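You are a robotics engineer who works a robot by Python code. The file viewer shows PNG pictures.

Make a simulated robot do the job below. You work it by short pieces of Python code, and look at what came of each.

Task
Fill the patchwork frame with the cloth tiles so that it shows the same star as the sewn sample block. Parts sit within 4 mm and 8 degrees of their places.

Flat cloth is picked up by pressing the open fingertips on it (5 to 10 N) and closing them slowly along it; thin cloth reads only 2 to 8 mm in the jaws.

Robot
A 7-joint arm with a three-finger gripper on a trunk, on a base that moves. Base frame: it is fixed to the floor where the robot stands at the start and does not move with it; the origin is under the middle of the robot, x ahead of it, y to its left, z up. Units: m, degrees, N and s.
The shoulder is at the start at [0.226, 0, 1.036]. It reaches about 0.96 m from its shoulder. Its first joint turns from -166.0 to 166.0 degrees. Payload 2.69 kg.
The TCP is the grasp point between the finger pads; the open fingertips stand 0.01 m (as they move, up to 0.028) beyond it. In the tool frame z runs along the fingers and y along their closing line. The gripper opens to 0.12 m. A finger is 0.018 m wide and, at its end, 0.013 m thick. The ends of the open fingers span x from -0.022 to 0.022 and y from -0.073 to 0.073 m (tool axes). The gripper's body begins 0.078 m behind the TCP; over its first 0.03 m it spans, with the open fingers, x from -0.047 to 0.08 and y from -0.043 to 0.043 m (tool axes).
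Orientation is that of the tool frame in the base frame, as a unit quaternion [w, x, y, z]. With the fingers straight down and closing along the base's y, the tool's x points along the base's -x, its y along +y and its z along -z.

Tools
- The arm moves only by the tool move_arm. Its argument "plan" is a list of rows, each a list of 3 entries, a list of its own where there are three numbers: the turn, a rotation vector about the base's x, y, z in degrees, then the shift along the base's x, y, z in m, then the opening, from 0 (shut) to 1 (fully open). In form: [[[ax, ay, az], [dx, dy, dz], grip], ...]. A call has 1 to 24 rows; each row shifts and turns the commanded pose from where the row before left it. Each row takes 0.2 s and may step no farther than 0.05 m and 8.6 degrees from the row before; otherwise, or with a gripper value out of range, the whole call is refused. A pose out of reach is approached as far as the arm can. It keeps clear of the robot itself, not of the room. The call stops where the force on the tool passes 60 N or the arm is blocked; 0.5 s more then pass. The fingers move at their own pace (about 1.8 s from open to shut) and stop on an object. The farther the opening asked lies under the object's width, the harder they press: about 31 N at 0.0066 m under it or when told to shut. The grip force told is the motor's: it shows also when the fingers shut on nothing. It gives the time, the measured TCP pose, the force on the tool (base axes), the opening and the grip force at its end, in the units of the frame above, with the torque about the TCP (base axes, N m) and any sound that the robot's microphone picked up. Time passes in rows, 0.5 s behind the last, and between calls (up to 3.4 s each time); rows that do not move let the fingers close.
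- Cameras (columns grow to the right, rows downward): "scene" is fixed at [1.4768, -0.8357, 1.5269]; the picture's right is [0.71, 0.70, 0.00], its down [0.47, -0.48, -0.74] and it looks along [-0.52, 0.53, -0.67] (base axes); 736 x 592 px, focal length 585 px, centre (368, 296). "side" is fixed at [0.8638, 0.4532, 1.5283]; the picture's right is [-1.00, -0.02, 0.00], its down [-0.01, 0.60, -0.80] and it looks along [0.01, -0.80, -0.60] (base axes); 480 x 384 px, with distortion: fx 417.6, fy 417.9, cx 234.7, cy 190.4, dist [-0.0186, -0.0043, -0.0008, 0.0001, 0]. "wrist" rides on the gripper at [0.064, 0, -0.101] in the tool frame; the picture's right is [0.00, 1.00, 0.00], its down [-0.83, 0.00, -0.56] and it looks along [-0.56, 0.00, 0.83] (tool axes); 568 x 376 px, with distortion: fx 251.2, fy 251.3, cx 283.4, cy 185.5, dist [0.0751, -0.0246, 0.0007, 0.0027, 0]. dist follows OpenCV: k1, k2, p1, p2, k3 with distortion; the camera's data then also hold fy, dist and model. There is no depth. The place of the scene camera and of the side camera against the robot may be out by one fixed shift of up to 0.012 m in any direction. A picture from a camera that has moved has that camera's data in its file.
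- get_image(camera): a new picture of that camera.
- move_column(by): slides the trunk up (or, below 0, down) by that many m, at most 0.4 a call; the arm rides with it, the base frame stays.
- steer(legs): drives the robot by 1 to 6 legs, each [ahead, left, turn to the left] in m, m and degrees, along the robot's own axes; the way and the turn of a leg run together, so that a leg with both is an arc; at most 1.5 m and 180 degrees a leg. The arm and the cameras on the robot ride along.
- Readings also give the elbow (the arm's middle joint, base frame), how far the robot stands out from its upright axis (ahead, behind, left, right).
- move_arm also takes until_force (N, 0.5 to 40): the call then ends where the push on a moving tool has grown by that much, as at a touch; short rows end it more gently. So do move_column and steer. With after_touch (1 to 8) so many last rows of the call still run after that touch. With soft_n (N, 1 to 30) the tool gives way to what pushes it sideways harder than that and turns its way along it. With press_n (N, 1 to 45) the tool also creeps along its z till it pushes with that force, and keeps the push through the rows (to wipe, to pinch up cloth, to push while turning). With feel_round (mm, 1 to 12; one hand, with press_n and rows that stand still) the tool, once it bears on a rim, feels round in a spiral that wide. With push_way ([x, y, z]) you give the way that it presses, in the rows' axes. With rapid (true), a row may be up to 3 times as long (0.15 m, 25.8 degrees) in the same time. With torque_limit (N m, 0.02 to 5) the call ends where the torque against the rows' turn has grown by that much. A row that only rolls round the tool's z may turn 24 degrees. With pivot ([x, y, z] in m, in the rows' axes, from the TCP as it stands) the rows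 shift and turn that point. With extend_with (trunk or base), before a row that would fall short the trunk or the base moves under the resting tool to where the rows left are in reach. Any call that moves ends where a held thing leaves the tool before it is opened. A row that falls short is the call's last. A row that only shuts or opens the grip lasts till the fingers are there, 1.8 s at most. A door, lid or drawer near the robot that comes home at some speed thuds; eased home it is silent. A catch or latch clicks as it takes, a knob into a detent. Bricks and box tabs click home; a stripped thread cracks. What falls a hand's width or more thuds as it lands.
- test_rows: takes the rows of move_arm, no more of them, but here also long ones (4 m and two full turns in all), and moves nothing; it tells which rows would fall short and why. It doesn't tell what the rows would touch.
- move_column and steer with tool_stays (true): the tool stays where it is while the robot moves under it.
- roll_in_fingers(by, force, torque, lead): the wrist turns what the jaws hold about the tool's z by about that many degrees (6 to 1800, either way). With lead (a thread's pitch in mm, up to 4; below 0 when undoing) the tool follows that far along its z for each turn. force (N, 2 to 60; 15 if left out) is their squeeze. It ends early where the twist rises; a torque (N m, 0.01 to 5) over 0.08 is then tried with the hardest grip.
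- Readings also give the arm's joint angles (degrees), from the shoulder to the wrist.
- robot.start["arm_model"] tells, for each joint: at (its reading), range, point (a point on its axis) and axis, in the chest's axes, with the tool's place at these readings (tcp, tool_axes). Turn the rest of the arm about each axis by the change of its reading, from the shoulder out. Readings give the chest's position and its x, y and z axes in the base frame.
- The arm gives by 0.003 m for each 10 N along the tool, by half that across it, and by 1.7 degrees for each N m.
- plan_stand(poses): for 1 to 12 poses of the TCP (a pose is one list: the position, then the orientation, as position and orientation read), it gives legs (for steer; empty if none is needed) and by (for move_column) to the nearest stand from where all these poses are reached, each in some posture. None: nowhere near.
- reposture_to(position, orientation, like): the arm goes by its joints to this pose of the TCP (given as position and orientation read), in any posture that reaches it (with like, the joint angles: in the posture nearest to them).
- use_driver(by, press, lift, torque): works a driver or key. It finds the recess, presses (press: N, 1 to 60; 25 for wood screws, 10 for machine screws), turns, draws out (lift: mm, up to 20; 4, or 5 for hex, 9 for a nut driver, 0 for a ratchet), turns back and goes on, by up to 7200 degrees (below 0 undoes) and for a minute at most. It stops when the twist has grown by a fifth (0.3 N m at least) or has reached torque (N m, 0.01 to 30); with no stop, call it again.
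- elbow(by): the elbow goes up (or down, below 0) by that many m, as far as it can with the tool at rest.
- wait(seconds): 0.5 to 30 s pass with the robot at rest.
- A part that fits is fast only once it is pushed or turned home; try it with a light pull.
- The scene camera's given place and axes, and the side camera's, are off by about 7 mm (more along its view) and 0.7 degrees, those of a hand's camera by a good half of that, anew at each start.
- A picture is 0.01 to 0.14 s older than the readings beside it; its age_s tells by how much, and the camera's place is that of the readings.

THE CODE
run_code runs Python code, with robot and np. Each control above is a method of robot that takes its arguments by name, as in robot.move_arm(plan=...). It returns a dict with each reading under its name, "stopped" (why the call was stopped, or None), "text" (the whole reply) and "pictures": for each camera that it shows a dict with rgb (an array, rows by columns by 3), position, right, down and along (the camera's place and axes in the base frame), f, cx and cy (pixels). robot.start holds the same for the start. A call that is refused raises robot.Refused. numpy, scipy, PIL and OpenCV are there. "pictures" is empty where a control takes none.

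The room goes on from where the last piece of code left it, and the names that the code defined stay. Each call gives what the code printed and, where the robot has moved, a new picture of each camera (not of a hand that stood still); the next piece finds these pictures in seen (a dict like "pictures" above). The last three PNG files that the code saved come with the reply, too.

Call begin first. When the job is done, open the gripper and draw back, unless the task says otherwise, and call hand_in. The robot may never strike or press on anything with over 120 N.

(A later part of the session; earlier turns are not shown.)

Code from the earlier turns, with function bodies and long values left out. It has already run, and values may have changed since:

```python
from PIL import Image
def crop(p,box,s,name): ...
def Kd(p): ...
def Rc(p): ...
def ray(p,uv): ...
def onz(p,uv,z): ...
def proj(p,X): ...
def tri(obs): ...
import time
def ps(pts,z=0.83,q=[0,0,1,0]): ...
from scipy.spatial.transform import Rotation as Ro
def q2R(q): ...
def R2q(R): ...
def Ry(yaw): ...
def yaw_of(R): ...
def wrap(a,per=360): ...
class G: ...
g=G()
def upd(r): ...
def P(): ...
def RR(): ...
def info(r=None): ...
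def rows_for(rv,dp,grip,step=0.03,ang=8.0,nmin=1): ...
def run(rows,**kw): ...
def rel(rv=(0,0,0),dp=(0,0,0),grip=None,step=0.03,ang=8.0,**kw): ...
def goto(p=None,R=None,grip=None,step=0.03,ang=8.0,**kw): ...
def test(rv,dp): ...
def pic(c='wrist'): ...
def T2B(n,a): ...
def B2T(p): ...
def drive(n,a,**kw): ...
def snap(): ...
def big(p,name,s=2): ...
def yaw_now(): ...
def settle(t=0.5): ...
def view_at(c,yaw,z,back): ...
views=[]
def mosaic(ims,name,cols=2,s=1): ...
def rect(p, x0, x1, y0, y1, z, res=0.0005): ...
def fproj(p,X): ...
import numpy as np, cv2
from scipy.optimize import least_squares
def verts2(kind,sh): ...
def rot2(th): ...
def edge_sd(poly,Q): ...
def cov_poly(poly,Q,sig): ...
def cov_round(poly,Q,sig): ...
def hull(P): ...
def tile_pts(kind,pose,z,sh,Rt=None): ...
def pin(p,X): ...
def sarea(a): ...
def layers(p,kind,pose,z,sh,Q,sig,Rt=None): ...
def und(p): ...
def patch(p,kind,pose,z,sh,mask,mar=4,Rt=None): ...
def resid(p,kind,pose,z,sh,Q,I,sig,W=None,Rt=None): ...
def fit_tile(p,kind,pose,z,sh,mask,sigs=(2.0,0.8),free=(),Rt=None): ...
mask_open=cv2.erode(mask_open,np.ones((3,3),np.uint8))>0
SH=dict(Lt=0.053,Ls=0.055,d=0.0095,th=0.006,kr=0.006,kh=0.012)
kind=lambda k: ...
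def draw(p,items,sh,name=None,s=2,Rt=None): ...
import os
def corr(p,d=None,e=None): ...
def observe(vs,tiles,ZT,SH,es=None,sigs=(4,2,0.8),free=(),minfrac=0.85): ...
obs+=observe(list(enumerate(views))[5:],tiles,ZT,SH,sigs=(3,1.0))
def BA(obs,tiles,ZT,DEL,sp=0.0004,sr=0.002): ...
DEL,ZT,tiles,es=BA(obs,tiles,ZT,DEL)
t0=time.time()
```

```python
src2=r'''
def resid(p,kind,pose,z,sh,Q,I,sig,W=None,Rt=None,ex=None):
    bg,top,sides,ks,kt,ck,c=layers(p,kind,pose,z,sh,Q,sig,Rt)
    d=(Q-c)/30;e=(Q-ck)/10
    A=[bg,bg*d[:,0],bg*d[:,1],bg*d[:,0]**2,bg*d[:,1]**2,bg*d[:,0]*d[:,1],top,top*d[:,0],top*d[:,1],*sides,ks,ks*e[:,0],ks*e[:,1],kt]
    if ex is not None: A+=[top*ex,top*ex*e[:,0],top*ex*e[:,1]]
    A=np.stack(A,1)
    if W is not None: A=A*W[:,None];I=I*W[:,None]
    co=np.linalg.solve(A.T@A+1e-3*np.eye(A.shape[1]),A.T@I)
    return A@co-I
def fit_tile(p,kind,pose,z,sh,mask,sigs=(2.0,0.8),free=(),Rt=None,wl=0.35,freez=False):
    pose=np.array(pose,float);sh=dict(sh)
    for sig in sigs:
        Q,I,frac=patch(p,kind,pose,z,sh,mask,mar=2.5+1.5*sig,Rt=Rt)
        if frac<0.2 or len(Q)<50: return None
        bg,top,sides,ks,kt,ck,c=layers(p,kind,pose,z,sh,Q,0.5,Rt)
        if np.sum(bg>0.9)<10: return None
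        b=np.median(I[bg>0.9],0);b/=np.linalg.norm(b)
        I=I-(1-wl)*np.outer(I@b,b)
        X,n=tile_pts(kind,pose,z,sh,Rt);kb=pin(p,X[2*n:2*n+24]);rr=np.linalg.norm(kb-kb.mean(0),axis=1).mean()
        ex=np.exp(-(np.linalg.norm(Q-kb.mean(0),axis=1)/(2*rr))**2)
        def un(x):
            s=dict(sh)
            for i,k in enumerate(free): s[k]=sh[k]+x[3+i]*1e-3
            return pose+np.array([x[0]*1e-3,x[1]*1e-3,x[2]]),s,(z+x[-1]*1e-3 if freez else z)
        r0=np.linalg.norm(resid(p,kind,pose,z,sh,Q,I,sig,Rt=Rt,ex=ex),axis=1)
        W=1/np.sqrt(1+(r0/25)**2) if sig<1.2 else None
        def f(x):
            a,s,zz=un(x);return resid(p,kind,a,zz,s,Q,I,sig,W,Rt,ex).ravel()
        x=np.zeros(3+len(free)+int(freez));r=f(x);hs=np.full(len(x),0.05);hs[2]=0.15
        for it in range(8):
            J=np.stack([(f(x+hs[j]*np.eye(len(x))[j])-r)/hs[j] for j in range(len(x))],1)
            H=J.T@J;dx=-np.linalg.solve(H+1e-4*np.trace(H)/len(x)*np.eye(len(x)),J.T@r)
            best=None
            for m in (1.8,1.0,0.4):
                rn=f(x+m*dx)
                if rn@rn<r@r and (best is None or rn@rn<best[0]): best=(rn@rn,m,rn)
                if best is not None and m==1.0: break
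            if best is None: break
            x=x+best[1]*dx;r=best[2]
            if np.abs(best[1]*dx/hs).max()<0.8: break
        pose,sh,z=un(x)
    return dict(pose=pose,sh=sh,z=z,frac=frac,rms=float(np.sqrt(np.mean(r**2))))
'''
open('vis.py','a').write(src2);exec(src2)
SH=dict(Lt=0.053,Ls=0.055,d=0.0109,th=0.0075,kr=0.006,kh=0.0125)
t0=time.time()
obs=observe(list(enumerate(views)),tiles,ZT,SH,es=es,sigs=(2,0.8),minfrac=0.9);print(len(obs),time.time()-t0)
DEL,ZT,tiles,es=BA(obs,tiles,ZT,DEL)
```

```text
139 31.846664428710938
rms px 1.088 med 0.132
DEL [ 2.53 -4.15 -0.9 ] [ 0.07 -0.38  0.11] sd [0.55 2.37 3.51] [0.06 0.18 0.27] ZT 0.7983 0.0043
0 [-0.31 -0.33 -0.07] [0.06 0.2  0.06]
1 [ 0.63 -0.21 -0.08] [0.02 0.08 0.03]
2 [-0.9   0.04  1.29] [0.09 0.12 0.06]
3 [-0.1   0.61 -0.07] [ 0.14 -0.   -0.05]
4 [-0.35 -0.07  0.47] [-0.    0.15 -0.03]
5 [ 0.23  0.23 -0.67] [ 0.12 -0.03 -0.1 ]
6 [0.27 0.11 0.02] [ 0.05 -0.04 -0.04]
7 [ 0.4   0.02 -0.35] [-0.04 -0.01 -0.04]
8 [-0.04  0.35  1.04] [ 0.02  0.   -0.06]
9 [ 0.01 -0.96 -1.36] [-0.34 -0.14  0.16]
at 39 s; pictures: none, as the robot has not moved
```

```python
for k,t in tiles.items(): print(k,t.round(4),B2T(t).round(3))
goto([0.86,-0.40,0.96],None);info()
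rel(grip=0.2);settle();info()
vg=snap();big(vg,'a.png')
r=drive(-0.22,0.39);info();print(B2T(r['robot x, y, heading'][:2]),r['stands out'],r['elbow'])
```

```text
T1 [  0.674   -0.4688 -26.9065] [0.117 0.303]
T2 [  0.7049  -0.3701 -52.1561] [0.116 0.407]
Y1 [  0.7217  -0.3087 -25.0155] [0.113 0.47 ]
Y2 [ 0.7628 -0.3147 -5.4817] [0.154 0.477]
C1 [ 0.7518 -0.2134 19.9333] [0.113 0.57 ]
C2 [  0.7973  -0.244  -30.002 ] [0.166 0.555]
T3 [ 0.8486 -0.2597 -6.1755] [0.219 0.556]
T4 [ 0.8999 -0.2753 -2.8568] [0.273 0.557]
T5 [ 0.9713 -0.3085 -5.6689] [0.351 0.547]
T6 [  0.9608  -0.3655 -88.9359] [0.358 0.489]
T7 [ 0.8504 -0.4003 74.1064] [0.264 0.423]
C3 [  0.749   -0.4038 -24.0664] [0.168 0.388]
C4 [  0.825   -0.3396 153.6744] [0.221 0.473]
Y3 [  0.7259  -0.484  160.463 ] [0.171 0.305]
T8 [   0.7827   -0.5199 -106.5924] [0.236 0.288]
Y4 [   0.8415   -0.5368 -175.8319] [0.297 0.29 ]
S1 [ 0.8197 -0.4562 45.7074] [0.252 0.36 ]
S2 [  0.8927  -0.3579 -21.6231] [0.291 0.476]
S3 [  0.9184  -0.4847 -20.9048] [0.354 0.363]
S4 [  0.8977  -0.5527 -18.6835] [0.355 0.292]
R [  0.9379  -0.4173 -19.1788] [0.352 0.433]
p [0.8598, -0.4009, 0.9578] yaw 0.0 z [-0.002 -0.002 -1.   ] F [0.4, 0.3, -0.1] w 0.12 0.1 J [-55.2, 102.9, 76.4, 105.6, 73.6, 99.1, 109.2] base [0.1981, -0.1927, -17.6] chz 1.0389
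p [0.8603, -0.4006, 0.9577] yaw 0.0 z [ 0.    -0.004 -1.   ] F [-0.1, 0.2, 0.1] w 0.0237 0.1 J [-55.2, 102.8, 76.4, 105.6, 73.7, 99.1, 109.3] base [0.1981, -0.1927, -17.6] chz 1.0389
p [1.0417, -0.4901, 0.9592] yaw 0.0 z [-0.002 -0.002 -1.   ] F [0.3, 0.0, -0.7] w 0.0237 0.1 J [-55.2, 102.8, 76.4, 105.6, 73.7, 99.1, 109.3] base [0.3788, -0.2862, -17.5] chz 1.039
[-0.22005621  0.38705858] [0.743, 0.306, 0.335, 0.306] [0.8939, -0.1648, 1.125]
at 45 s; pictures: scene, wrist, side, a.png
```

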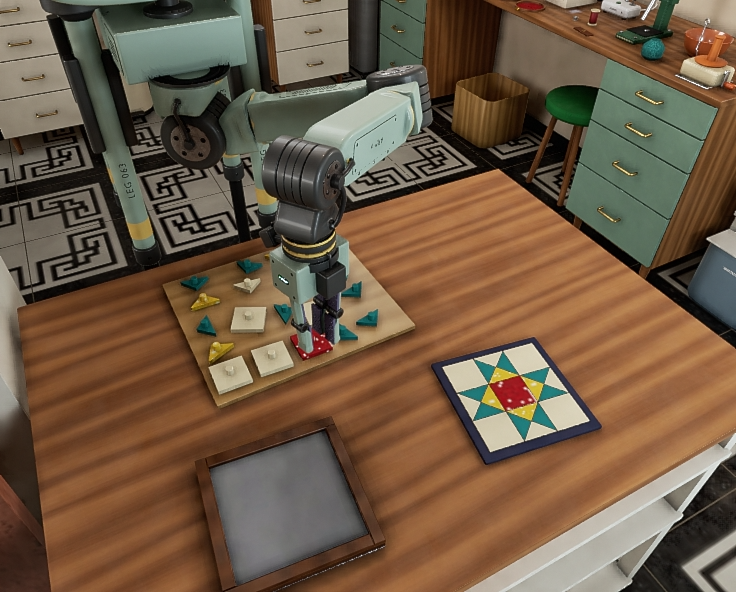

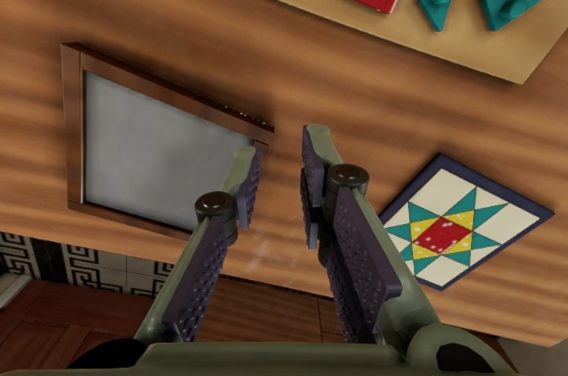

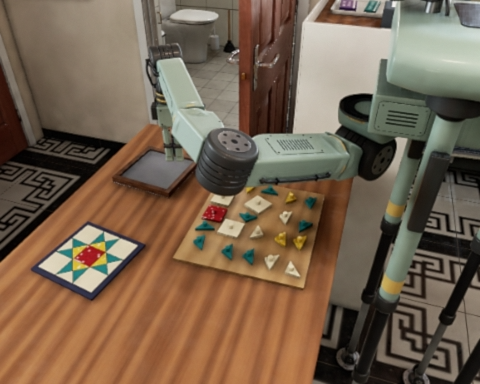

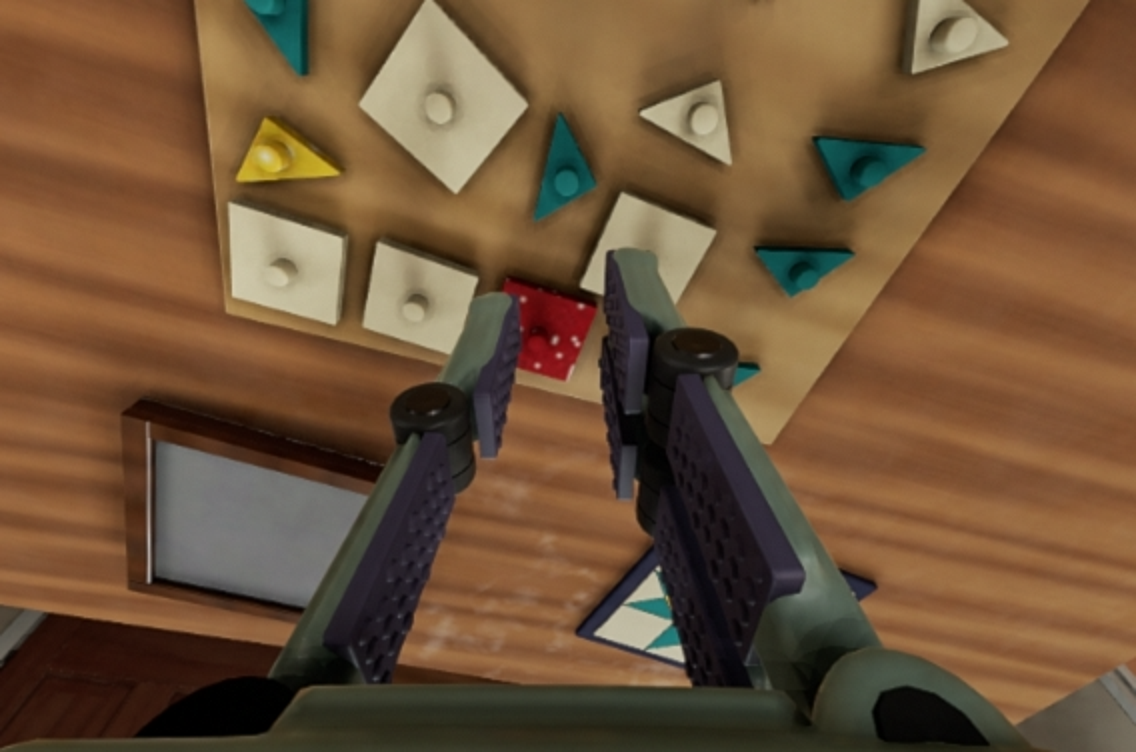

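```python
g.grip=1.0
fc=np.array([1.13,-0.63]);fviews=[]
for yaw,z,back in [(-24,0.90,0.02),(66,0.90,0.02),(156,0.90,0.01),(246,0.90,0.02)]:
    v=view_at(fc,yaw,z,back);fviews.append(v);info()
    if g.r.get('stopped'): break
mosaic([v['rgb'] for v in fviews],'a.png')
big(fviews[0],'b.png');big(fviews[2],'c.png')
```

```text
p [1.111, -0.6233, 0.8996] yaw -24.1 z [-0.003 -0.005 -1.   ] F [0.3, -0.1, -0.3] w 0.1197 0.0 J [-31.6, 98.1, 85.1, 82.3, 82.3, 95.7, 135.1] base [0.3808, -0.2836, -17.8] chz 1.0391
p [1.1218, -0.6475, 0.9008] yaw 65.9 z [-0.002 -0.001 -1.   ] F [0.5, -0.1, 0.4] w 0.1201 0.1 J [-26.9, 101.3, 89.6, 76.0, 79.0, 93.1, 47.1] base [0.3808, -0.2836, -17.8] chz 1.0391
p [1.1401, -0.6346, 0.9016] yaw 156.1 z [ 0.     0.002 -1.   ] F [1.0, 0.3, -0.2] w 0.1201 0.0 J [-27.2, 105.0, 95.0, 73.5, 74.4, 89.6, -39.2] base [0.3808, -0.2836, -17.8] chz 1.0391
p [1.1361, -0.6105, 0.8993] yaw -113.8 z [-0.003  0.001 -1.   ] F [-0.5, -0.3, 0.2] w 0.1201 0.0 J [-30.4, 109.8, 100.6, 77.2, 68.3, 84.7, -127.7] base [0.3808, -0.2836, -17.8] chz 1.0391
at 57 s; pictures: scene, wrist, side, a.png, b.png, c.png
```

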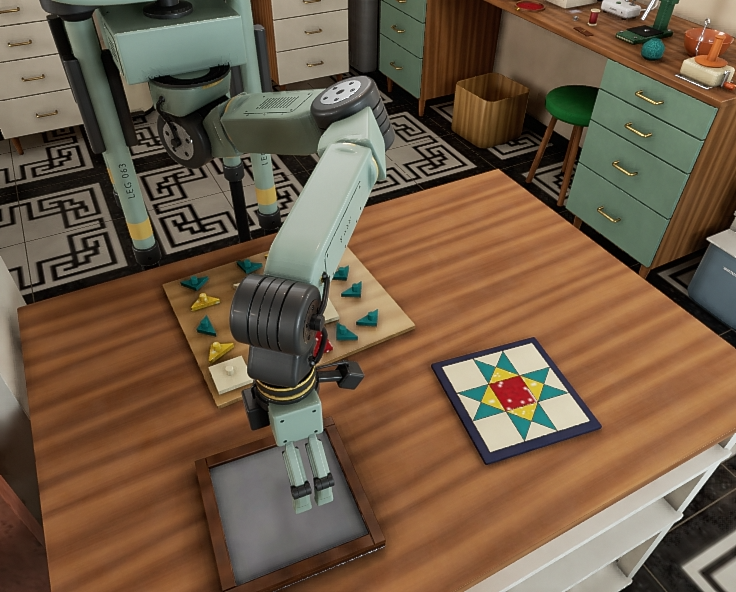

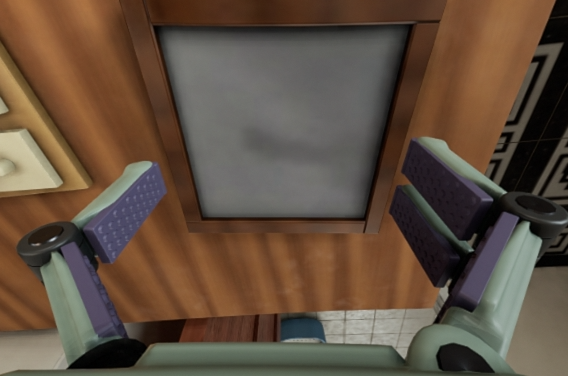

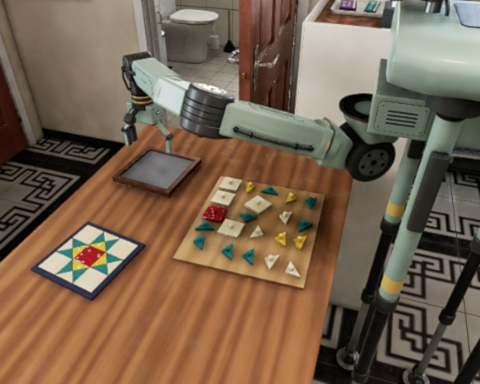

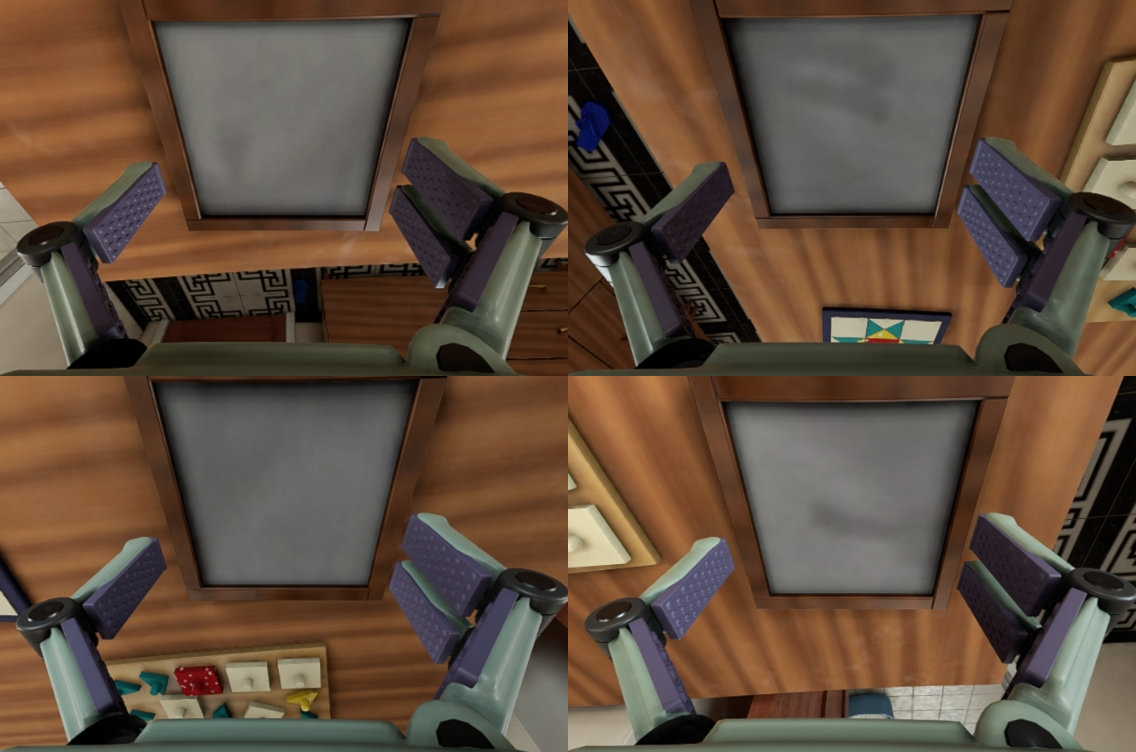

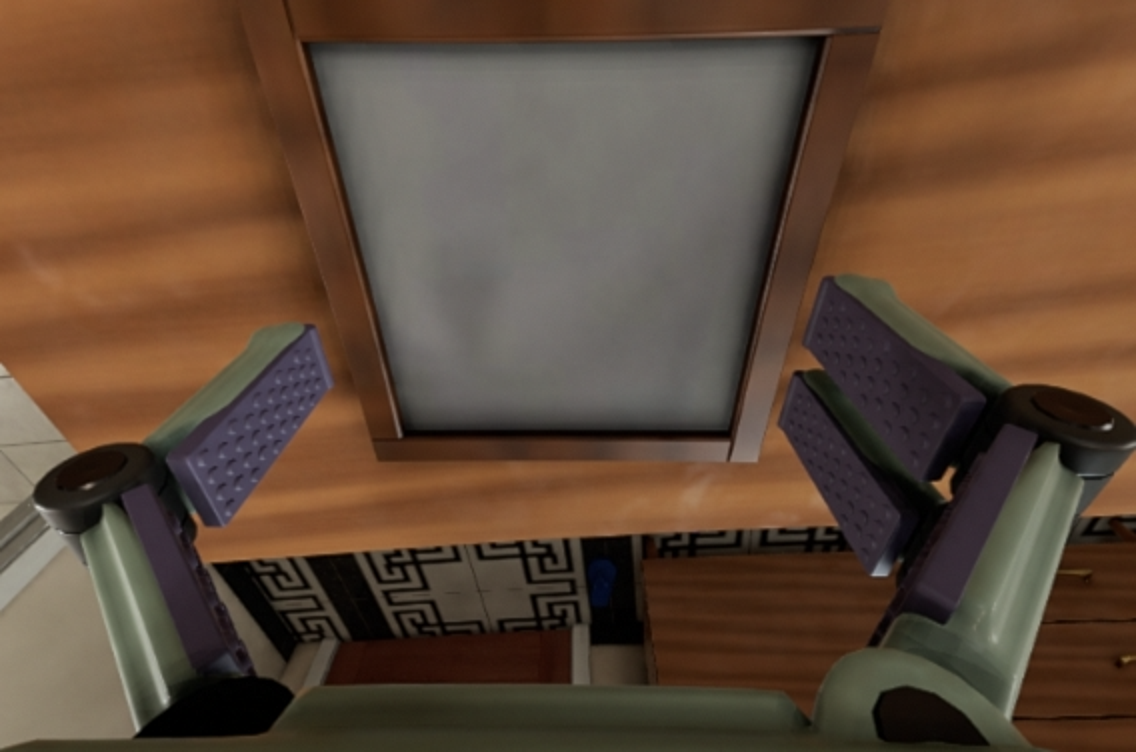

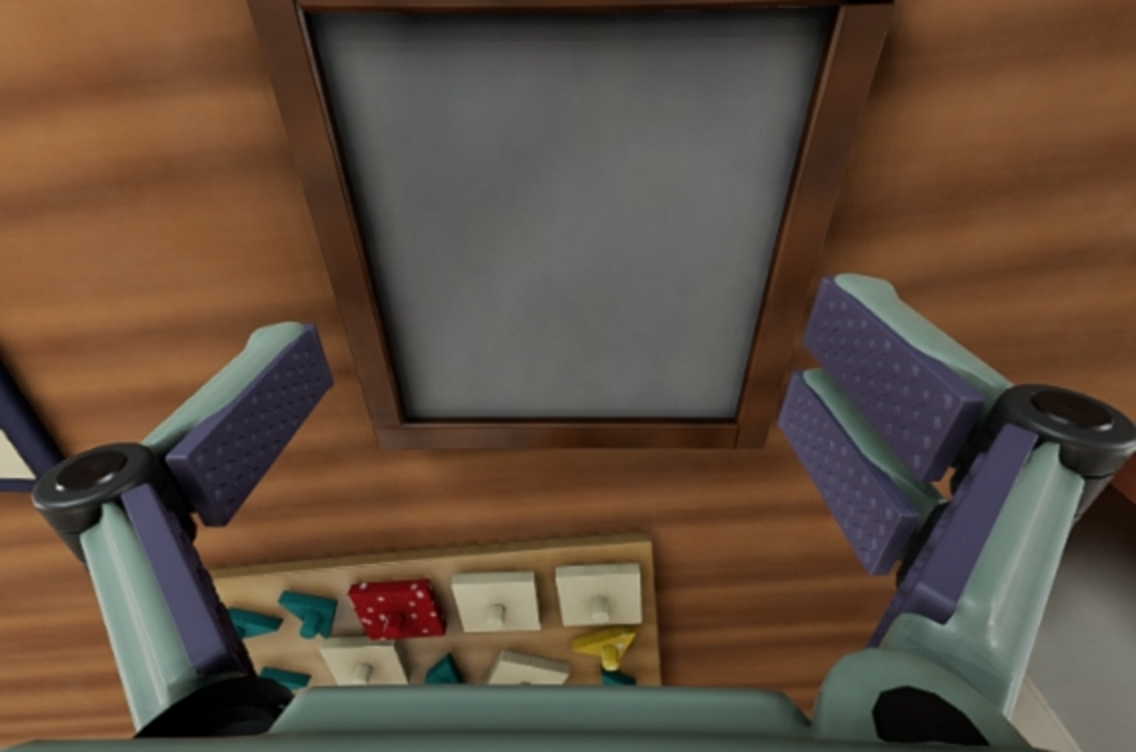

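```python
def zoom(v,c,h=20,s=7,gain=1.0):
    im=cv2.getRectSubPix(v['rgb'],(2*h+1,2*h+1),(float(c[0]),float(c[1])))
    im=np.clip(im*gain,0,255).astype(np.uint8)
    return cv2.resize(im,None,fx=s,fy=s,interpolation=cv2.INTER_CUBIC)
cs=[[(155,22),(410,20),(365,216),(200,216)],[(156,17),(411,15),(368,214),(201,214)],[(155,6),(415,5),(368,209),(202,209)],[(158,26),(411,25),(366,218),(201,218)]]
ims=[zoom(v,c,gain=1.6) for v,cc in zip(fviews,cs) for c in cc]
mosaic(ims,'a.png',cols=4)
cf=[corr(v) for v in fviews]
for j in range(4):
    ob=[(cf[i],cs[i][(j+i)%4]) for i in range(4)]
    ob2=[(cf[i],cs[i][(j-i)%4]) for i in range(4)]
    for o in (ob,ob2):
        X,e=tri(o)
        if np.abs(e).max()<10: print(j,X.round(4),np.abs(e).max())
```

```text
0 [ 1.0182 -0.6741  0.7975] 2.1
1 [ 1.0859 -0.5205  0.7976] 2.8
2 [ 1.2402 -0.5886  0.7972] 1.5
3 [ 1.1719 -0.7423  0.7972] 3.5
at 57 s; pictures: a.png
```

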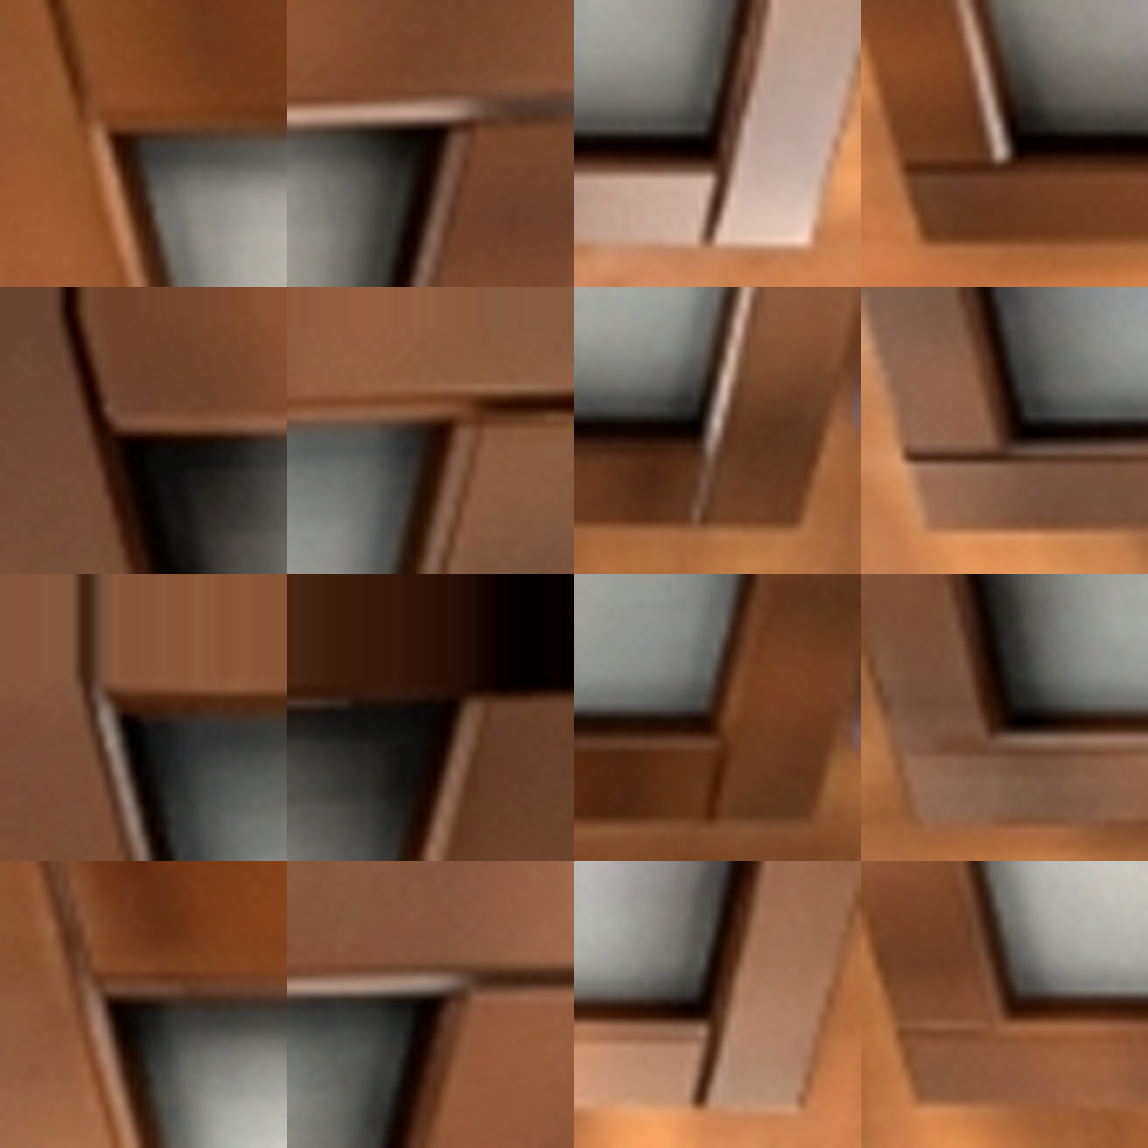

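```python
FR=np.array([1.129,-0.6314,-23.9])
def F2B(u,FR_=None):
    f=FR if FR_ is None else FR_
    return np.asarray(u,float)@rot2(f[2]).T+f[:2]
def B2F(p,FR_=None):
    f=FR if FR_ is None else FR_
    return (np.asarray(p,float)[...,:2]-f[:2])@rot2(f[2])
def samp(c,X):
    uv=fproj(c,X).astype(np.float32)
    return cv2.remap(c['rgb'].astype(np.float32),uv[None,:,0],uv[None,:,1],cv2.INTER_CUBIC)[0],uv
ds=np.arange(0.072,0.115,0.0001)
rows=[]
for i,c in enumerate(cf):
    for e in range(4):
        nrm=rot2(90*e)@[1,0];tg=rot2(90*e)@[0,1]
        ts=np.linspace(-0.06,0.06,40)
        U=ds[None,:,None]*nrm+ts[:,None,None]*tg
        X=np.c_[F2B(U.reshape(-1,2)),np.full(U.size//2,0.80)]
        I,uv=samp(c,X);I=I.reshape(len(ts),len(ds),3).mean(0)
        cam=B2F(c['position'])@nrm
        slope=(0.087-cam)/(c['position'][2]-0.8)
        im=np.clip(np.tile(I[None],(50,1,1))*1.7,0,255).astype(np.uint8);im=cv2.resize(im,None,fx=2.5,fy=1)
        for m in range(75,115,5): cv2.line(im,(int((m-72)*25),44),(int((m-72)*25),50),(0,255,0),1)
        cv2.putText(im,'v%d e%d s%.2f'%(i,e,slope),(2,14),0,0.5,(0,0,255),1)
        gl=np.linalg.norm(np.gradient(I,axis=0),axis=1)
        from scipy.signal import find_peaks
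        pk,_=find_peaks(gl,height=0.5,distance=6)
        print(i,e,'%.2f'%slope,[(round(ds[j]*1e3,1),round(float(gl[j]),1)) for j in pk])
        rows.append((slope,im))
rows.sort(key=lambda a:a[0])
Image.fromarray(np.vstack([r[1] for r in rows])).save('a.png')
```

```text
0 0 0.88 [(np.float64(72.5), 0.6), (np.float64(73.8), 1.0), (np.float64(75.1), 1.2), (np.float64(76.2), 1.0), (np.float64(77.8), 0.9), (np.float64(79.3), 3.5), (np.float64(84.3), 2.0), (np.float64(85.8), 2.3), (np.float64(87.0), 2.7), (np.float64(101.3), 1.9), (np.float64(102.3), 1.0)]
0 1 0.42 [(np.float64(72.3), 0.6), (np.float64(73.0), 0.7), (np.float64(73.7), 0.9), (np.float64(74.4), 1.0), (np.float64(75.2), 1.0), (np.float64(75.9), 1.2), (np.float64(76.6), 1.5), (np.float64(77.3), 1.8), (np.float64(78.0), 1.8), (np.float64(78.6), 1.5), (np.float64(81.2), 3.5), (np.float64(83.3), 8.6), (np.float64(84.6), 5.0), (np.float64(85.8), 4.5), (np.float64(99.0), 1.8), (np.float64(100.1), 0.9), (np.float64(103.6), 0.6), (np.float64(105.0), 1.4), (np.float64(106.6), 0.9), (np.float64(108.2), 0.8)]
0 2 -0.01 [(np.float64(77.4), 1.0), (np.float64(78.8), 0.6), (np.float64(79.9), 1.4), (np.float64(80.9), 1.7), (np.float64(82.0), 2.9), (np.float64(83.7), 1.1), (np.float64(84.6), 3.5), (np.float64(85.4), 4.6), (np.float64(86.4), 4.0), (np.float64(87.2), 1.4), (np.float64(94.8), 3.9), (np.float64(95.5), 14.4), (np.float64(96.1), 2.2)]
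0 3 0.45 [(np.float64(76.5), 0.5), (np.float64(77.3), 0.6), (np.float64(78.1), 0.8), (np.float64(78.9), 0.9), (np.float64(80.1), 1.3), (np.float64(81.8), 0.7), (np.float64(83.5), 5.9), (np.float64(86.1), 6.9), (np.float64(87.6), 4.5), (np.float64(89.0), 0.6), (np.float64(101.6), 1.0), (np.float64(102.8), 1.8), (np.float64(107.1), 0.7), (np.float64(110.9), 0.6), (np.float64(112.4), 0.7), (np.float64(113.1), 0.8), (np.float64(113.9), 0.6)]
1 0 0.44 [(np.float64(72.6), 0.7), (np.float64(73.2), 0.7), (np.float64(74.1), 0.7), (np.float64(74.7), 0.8), (np.float64(75.5), 0.7), (np.float64(76.2), 0.8), (np.float64(77.0), 0.9), (np.float64(78.4), 1.5), (np.float64(79.9), 1.0), (np.float64(81.9), 2.7), (np.float64(84.5), 2.2), (np.float64(86.6), 5.2), (np.float64(100.0), 0.8), (np.float64(101.4), 1.1), (np.float64(105.3), 0.7), (np.float64(112.3), 1.8)]
1 1 0.86 [(np.float64(72.4), 0.6), (np.float64(73.6), 0.9), (np.float64(74.9), 1.3), (np.float64(76.2), 1.6), (np.float64(77.5), 1.2), (np.float64(78.9), 1.4), (np.float64(80.3), 3.4), (np.float64(81.0), 3.1), (np.float64(82.8), 0.7), (np.float64(84.6), 4.4), (np.float64(86.5), 1.4), (np.float64(87.1), 0.8), (np.float64(89.1), 1.3), (np.float64(101.4), 2.5), (np.float64(103.3), 0.5)]
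1 2 0.43 [(np.float64(75.7), 0.5), (np.float64(76.4), 0.5), (np.float64(77.2), 0.7), (np.float64(78.7), 1.6), (np.float64(79.4), 1.8), (np.float64(82.4), 5.7), (np.float64(84.8), 11.8), (np.float64(86.3), 8.7), (np.float64(87.6), 1.8), (np.float64(100.7), 3.5), (np.float64(102.5), 0.5), (np.float64(105.3), 1.8), (np.float64(105.9), 2.2), (np.float64(107.7), 1.2), (np.float64(109.3), 1.2)]
1 3 0.01 [(np.float64(76.3), 1.0), (np.float64(79.7), 0.9), (np.float64(80.3), 1.1), (np.float64(81.2), 1.7), (np.float64(82.4), 0.6), (np.float64(83.5), 2.1), (np.float64(84.2), 4.3), (np.float64(85.1), 5.6), (np.float64(85.9), 2.2), (np.float64(92.7), 14.5), (np.float64(93.3), 2.3)]
2 0 0.03 [(np.float64(72.4), 0.5), (np.float64(74.1), 1.1), (np.float64(75.7), 0.7), (np.float64(77.3), 1.8), (np.float64(78.4), 0.8), (np.float64(79.9), 0.8), (np.float64(81.0), 1.5), (np.float64(82.0), 2.0), (np.float64(83.0), 1.1), (np.float64(83.6), 1.2), (np.float64(84.5), 1.4), (np.float64(86.3), 6.2), (np.float64(87.6), 13.4), (np.float64(88.3), 2.0)]
2 1 0.44 [(np.float64(72.5), 0.6), (np.float64(73.3), 0.6), (np.float64(74.1), 0.7), (np.float64(74.8), 0.8), (np.float64(75.5), 0.9), (np.float64(76.2), 1.0), (np.float64(77.0), 1.1), (np.float64(77.7), 1.2), (np.float64(78.5), 1.5), (np.float64(79.2), 1.8), (np.float64(79.8), 1.8), (np.float64(81.4), 1.0), (np.float64(83.0), 2.0), (np.float64(85.5), 4.2), (np.float64(86.6), 1.2), (np.float64(87.8), 3.4), (np.float64(100.8), 0.6), (np.float64(102.1), 2.0), (np.float64(114.1), 1.1)]
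2 2 0.84 [(np.float64(73.7), 0.7), (np.float64(74.8), 1.0), (np.float64(76.1), 1.0), (np.float64(77.2), 0.7), (np.float64(78.9), 3.1), (np.float64(80.0), 4.9), (np.float64(82.8), 1.1), (np.float64(84.1), 4.1), (np.float64(86.3), 1.7), (np.float64(88.6), 0.6), (np.float64(100.4), 0.9), (np.float64(101.5), 1.1), (np.float64(102.9), 0.6)]
2 3 0.43 [(np.float64(75.3), 0.5), (np.float64(76.3), 0.6), (np.float64(77.0), 0.9), (np.float64(77.7), 1.2), (np.float64(78.4), 1.4), (np.float64(81.5), 5.3), (np.float64(83.8), 5.0), (np.float64(85.3), 1.8), (np.float64(100.6), 0.5), (np.float64(103.6), 1.2), (np.float64(104.3), 1.4), (np.float64(109.1), 0.6), (np.float64(109.9), 0.6), (np.float64(110.7), 0.6)]
3 0 0.43 [(np.float64(72.1), 0.7), (np.float64(72.9), 0.7), (np.float64(73.6), 0.8), (np.float64(74.2), 0.9), (np.float64(74.9), 0.9), (np.float64(75.7), 0.8), (np.float64(76.4), 0.8), (np.float64(78.0), 1.6), (np.float64(78.6), 1.7), (np.float64(79.4), 1.5), (np.float64(81.9), 3.6), (np.float64(84.2), 2.1), (np.float64(86.3), 4.2), (np.float64(99.8), 0.6), (np.float64(100.9), 3.1), (np.float64(105.5), 1.8)]
3 1 -0.02 [(np.float64(73.5), 0.9), (np.float64(74.6), 0.6), (np.float64(75.8), 0.6), (np.float64(76.8), 1.6), (np.float64(77.5), 1.2), (np.float64(78.6), 1.3), (np.float64(79.7), 1.3), (np.float64(80.3), 1.7), (np.float64(80.9), 2.2), (np.float64(81.9), 2.7), (np.float64(83.0), 1.0), (np.float64(83.8), 2.0), (np.float64(84.9), 9.7), (np.float64(86.0), 5.9), (np.float64(86.8), 1.3), (np.float64(97.2), 0.9), (np.float64(98.0), 18.8), (np.float64(98.7), 2.4)]
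3 2 0.44 [(np.float64(76.8), 0.7), (np.float64(77.5), 1.0), (np.float64(78.2), 1.2), (np.float64(79.7), 2.0), (np.float64(81.1), 1.3), (np.float64(82.0), 1.2), (np.float64(83.4), 5.8), (np.float64(85.9), 4.7), (np.float64(87.6), 1.5), (np.float64(88.6), 1.6), (np.float64(101.9), 1.4), (np.float64(103.5), 0.7), (np.float64(104.2), 0.6), (np.float64(106.0), 0.6), (np.float64(106.9), 0.9), (np.float64(110.3), 0.6), (np.float64(111.2), 0.9), (np.float64(111.9), 1.1)]
3 3 0.90 [(np.float64(74.1), 0.8), (np.float64(75.3), 1.0), (np.float64(76.0), 0.7), (np.float64(76.7), 0.9), (np.float64(77.5), 0.6), (np.float64(80.6), 5.4), (np.float64(83.6), 1.2), (np.float64(85.0), 4.3), (np.float64(87.0), 1.3), (np.float64(88.7), 1.0), (np.float64(89.4), 0.8)]
at 57 s; pictures: a.png
```

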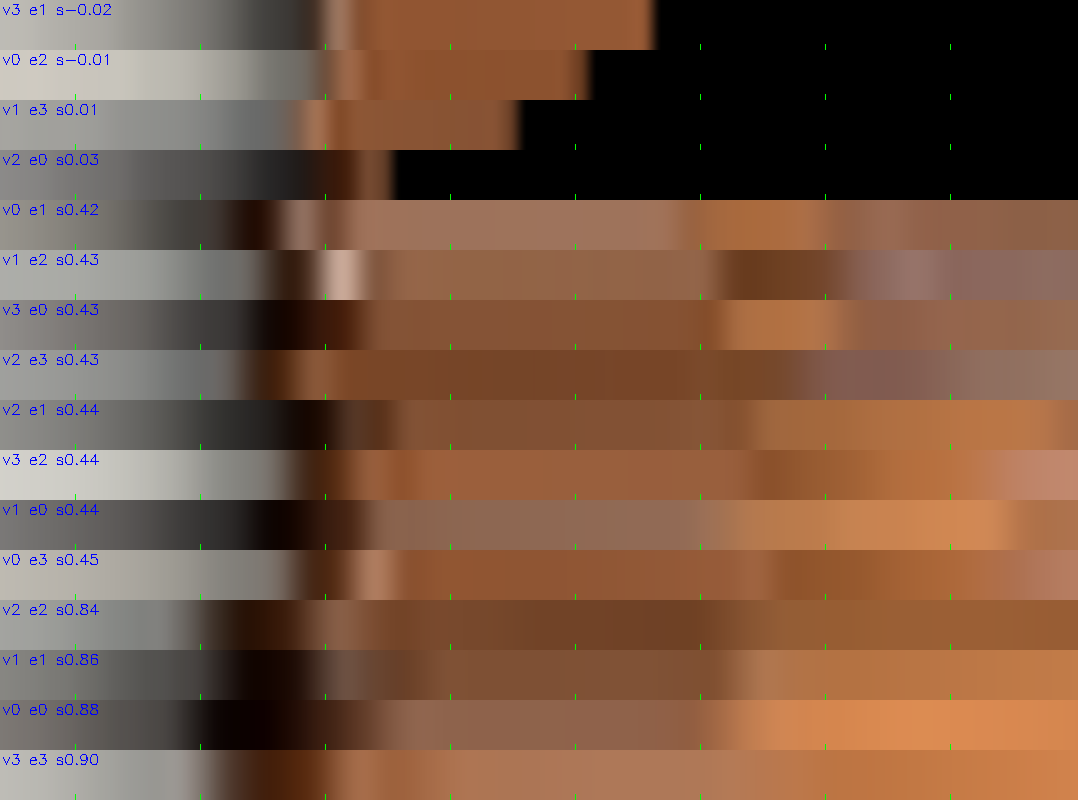

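```python
def go(p,yaw,grip=None,**kw):
    dy=yaw-yaw_now()
    Rd=Ry(yaw)@(Ry(g.yu+dy).T)
    r=rel((0,0,dy),np.array(p,float)-P(),grip,**kw);g.yu=yaw;yaw_now();return r
go([1.129,-0.631,0.90],156,grip=0.1);settle(1.0);info()
vg1=snap()
go([1.129,-0.631,0.84],156);settle();info()
vg2=snap()
r=upd(robot.move_arm(plan=[[[0,0,0],[0,0,-0.0012],0.1]]*24,until_force=2.5));info();print(r['text'])
settle();info()
vg3=snap();big(vg3,'a.png')
rel(dp=(0,0,0.01));settle();info()
```

```text
p [1.1308, -0.6314, 0.8985] yaw 155.9 z [ 0.     0.002 -1.   ] F [-0.3, -0.2, 0.0] w 0.0119 0.1 J [-28.4, 104.7, 94.0, 76.2, 74.8, 89.8, -40.6] base [0.3808, -0.2836, -17.8] chz 1.0391
p [1.1279, -0.6303, 0.8413] yaw 155.9 z [ 0.     0.002 -1.   ] F [0.0, -0.5, -0.5] w 0.0119 0.1 J [-29.0, 100.6, 97.3, 78.7, 78.1, 85.1, -42.0] base [0.3808, -0.2836, -17.8] chz 1.0391
STOPPED: stopped in row 17: the force on the tool changed by as much as was asked; the commanded pose now lies on the row's line, as far along as the tool got
p [1.1273, -0.6307, 0.8251] yaw 155.9 z [ 0.     0.002 -1.   ] F [-0.1, 0.1, -1.0] w 0.0119 0.2 J [-29.0, 99.5, 98.3, 79.2, 79.1, 83.8, -42.3] base [0.3808, -0.2836, -17.8] chz 1.039
time_s: 66.7
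position: [1.1273, -0.6307, 0.8251]
orientation: [-0.001, 0.978, -0.209, 0.0]
force: [-0.1, 0.1, -1.0]
wrist_torque: [-0.02, -0.03, 0.0]
width: 0.0119
finger_force: 0.2
joint angles: [-29.0, 99.5, 98.3, 79.2, 79.1, 83.8, -42.3]
elbow: [0.9547, -0.316, 1.0917]
joints allow a turn about the tool's z of: [210.0, -130.0]
trunk travel left (down, up): [-0.616, -0.003]
robot x, y, heading: [0.3808, -0.2836, -17.8]
stands out: [0.904, 0.306, 0.306, 0.306]
chest position: [0.501, -0.3232, 1.039]
chest axes: [[0.9537, -0.3008, 0.0], [0.3008, 0.9537, 0.0], [0.0, 0.0, 1.0]]
stopped in row 17: the force on the tool changed by as much as was asked; the commanded pose now lies on the row's line, as far along as the tool got
p [1.127, -0.6313, 0.8262] yaw 155.9 z [ 0.     0.002 -1.   ] F [-0.2, 0.2, 0.7] w 0.0119 0.0 J [-29.0, 99.6, 98.3, 79.2, 79.0, 83.9, -42.3] base [0.3808, -0.2836, -17.8] chz 1.0391
p [1.1271, -0.6307, 0.8363] yaw 155.9 z [ 0.     0.002 -1.   ] F [-0.1, 0.0, -0.6] w 0.0119 0.1 J [-29.0, 100.3, 97.7, 79.0, 78.4, 84.6, -42.2] base [0.3808, -0.2836, -17.8] chz 1.0391
at 68 s; pictures: scene, wrist, side, a.png
```

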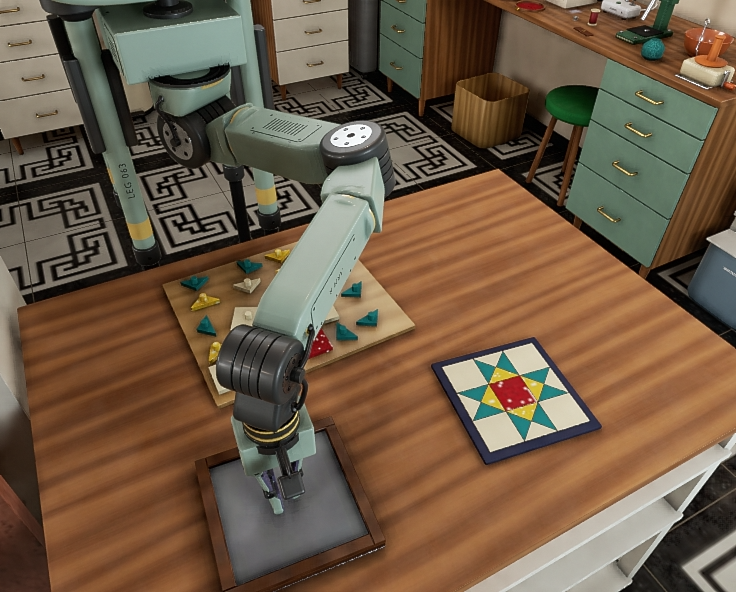

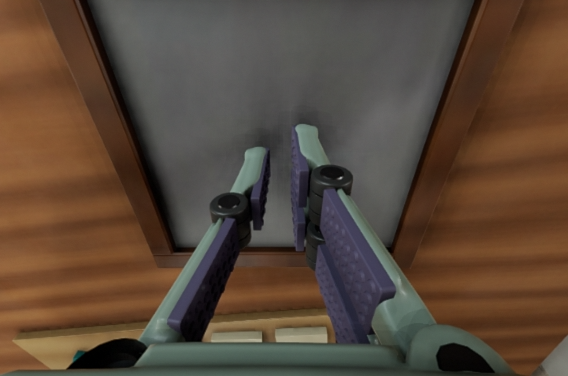

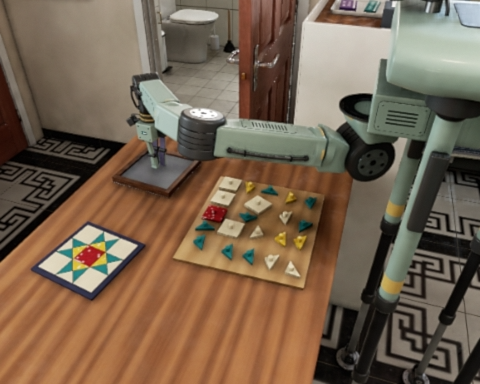

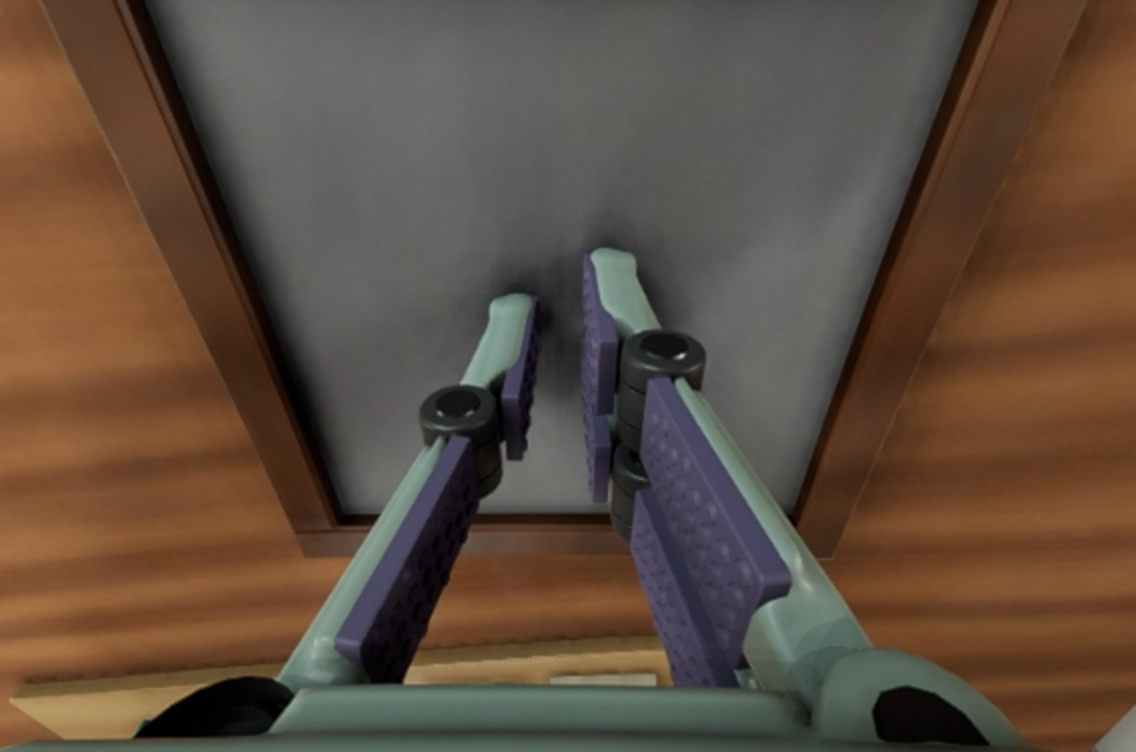

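```python
rel(dp=(0,0,-0.008));settle(1.0);print(P(),g.r['force'])
for i in range(12):
    rel(dp=(0,0,-0.0005));p1=P();settle(1.0);print(i,p1,P(),g.r['force'])
    if g.r['force'][2]>4: break
vg3=snap()
rel(dp=(0,0,0.03));settle();info()
```

```text
[ 1.1271 -0.6311  0.8284] [-0.9, -0.4, -0.3]
0 [ 1.1271 -0.6311  0.8284] [ 1.1271 -0.6311  0.8284] [-0.9, 0.1, 1.0]
1 [ 1.1253 -0.6296  0.8277] [ 1.1253 -0.6297  0.8277] [0.0, 0.4, -0.2]
2 [ 1.1253 -0.6297  0.8277] [ 1.1253 -0.6297  0.8277] [-1.0, 0.1, 0.8]
3 [ 1.1253 -0.6297  0.8277] [ 1.1253 -0.6297  0.8277] [0.2, 0.3, 0.1]
4 [ 1.1262 -0.629   0.8261] [ 1.1262 -0.629   0.8261] [-0.1, 0.0, 0.8]
5 [ 1.1262 -0.629   0.8261] [ 1.1262 -0.629   0.8261] [1.4, -0.2, 0.7]
6 [ 1.1269 -0.6295  0.8237] [ 1.127  -0.6293  0.8238] [0.5, -0.1, 0.0]
7 [ 1.127  -0.6293  0.8238] [ 1.127  -0.6293  0.8238] [-0.2, -0.6, 0.3]
8 [ 1.1259 -0.6309  0.8231] [ 1.1259 -0.631   0.8231] [-0.5, -0.3, -0.1]
9 [ 1.1259 -0.631   0.8231] [ 1.1259 -0.631   0.8231] [0.1, -0.4, 3.1]
10 [ 1.1262 -0.6314  0.8231] [ 1.1262 -0.6314  0.8231] [-1.1, 0.8, 2.4]
11 [ 1.1261 -0.6314  0.823 ] [ 1.1262 -0.6313  0.823 ] [0.7, -0.6, 5.0]
p [1.1264, -0.63, 0.8515] yaw 155.9 z [ 0.     0.002 -1.   ] F [0.0, -0.2, 0.2] w 0.0122 0.0 J [-29.1, 101.5, 96.8, 78.9, 77.4, 85.8, -42.0] base [0.3808, -0.2836, -17.8] chz 1.039
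at 87 s; pictures: scene, wrist, side
```

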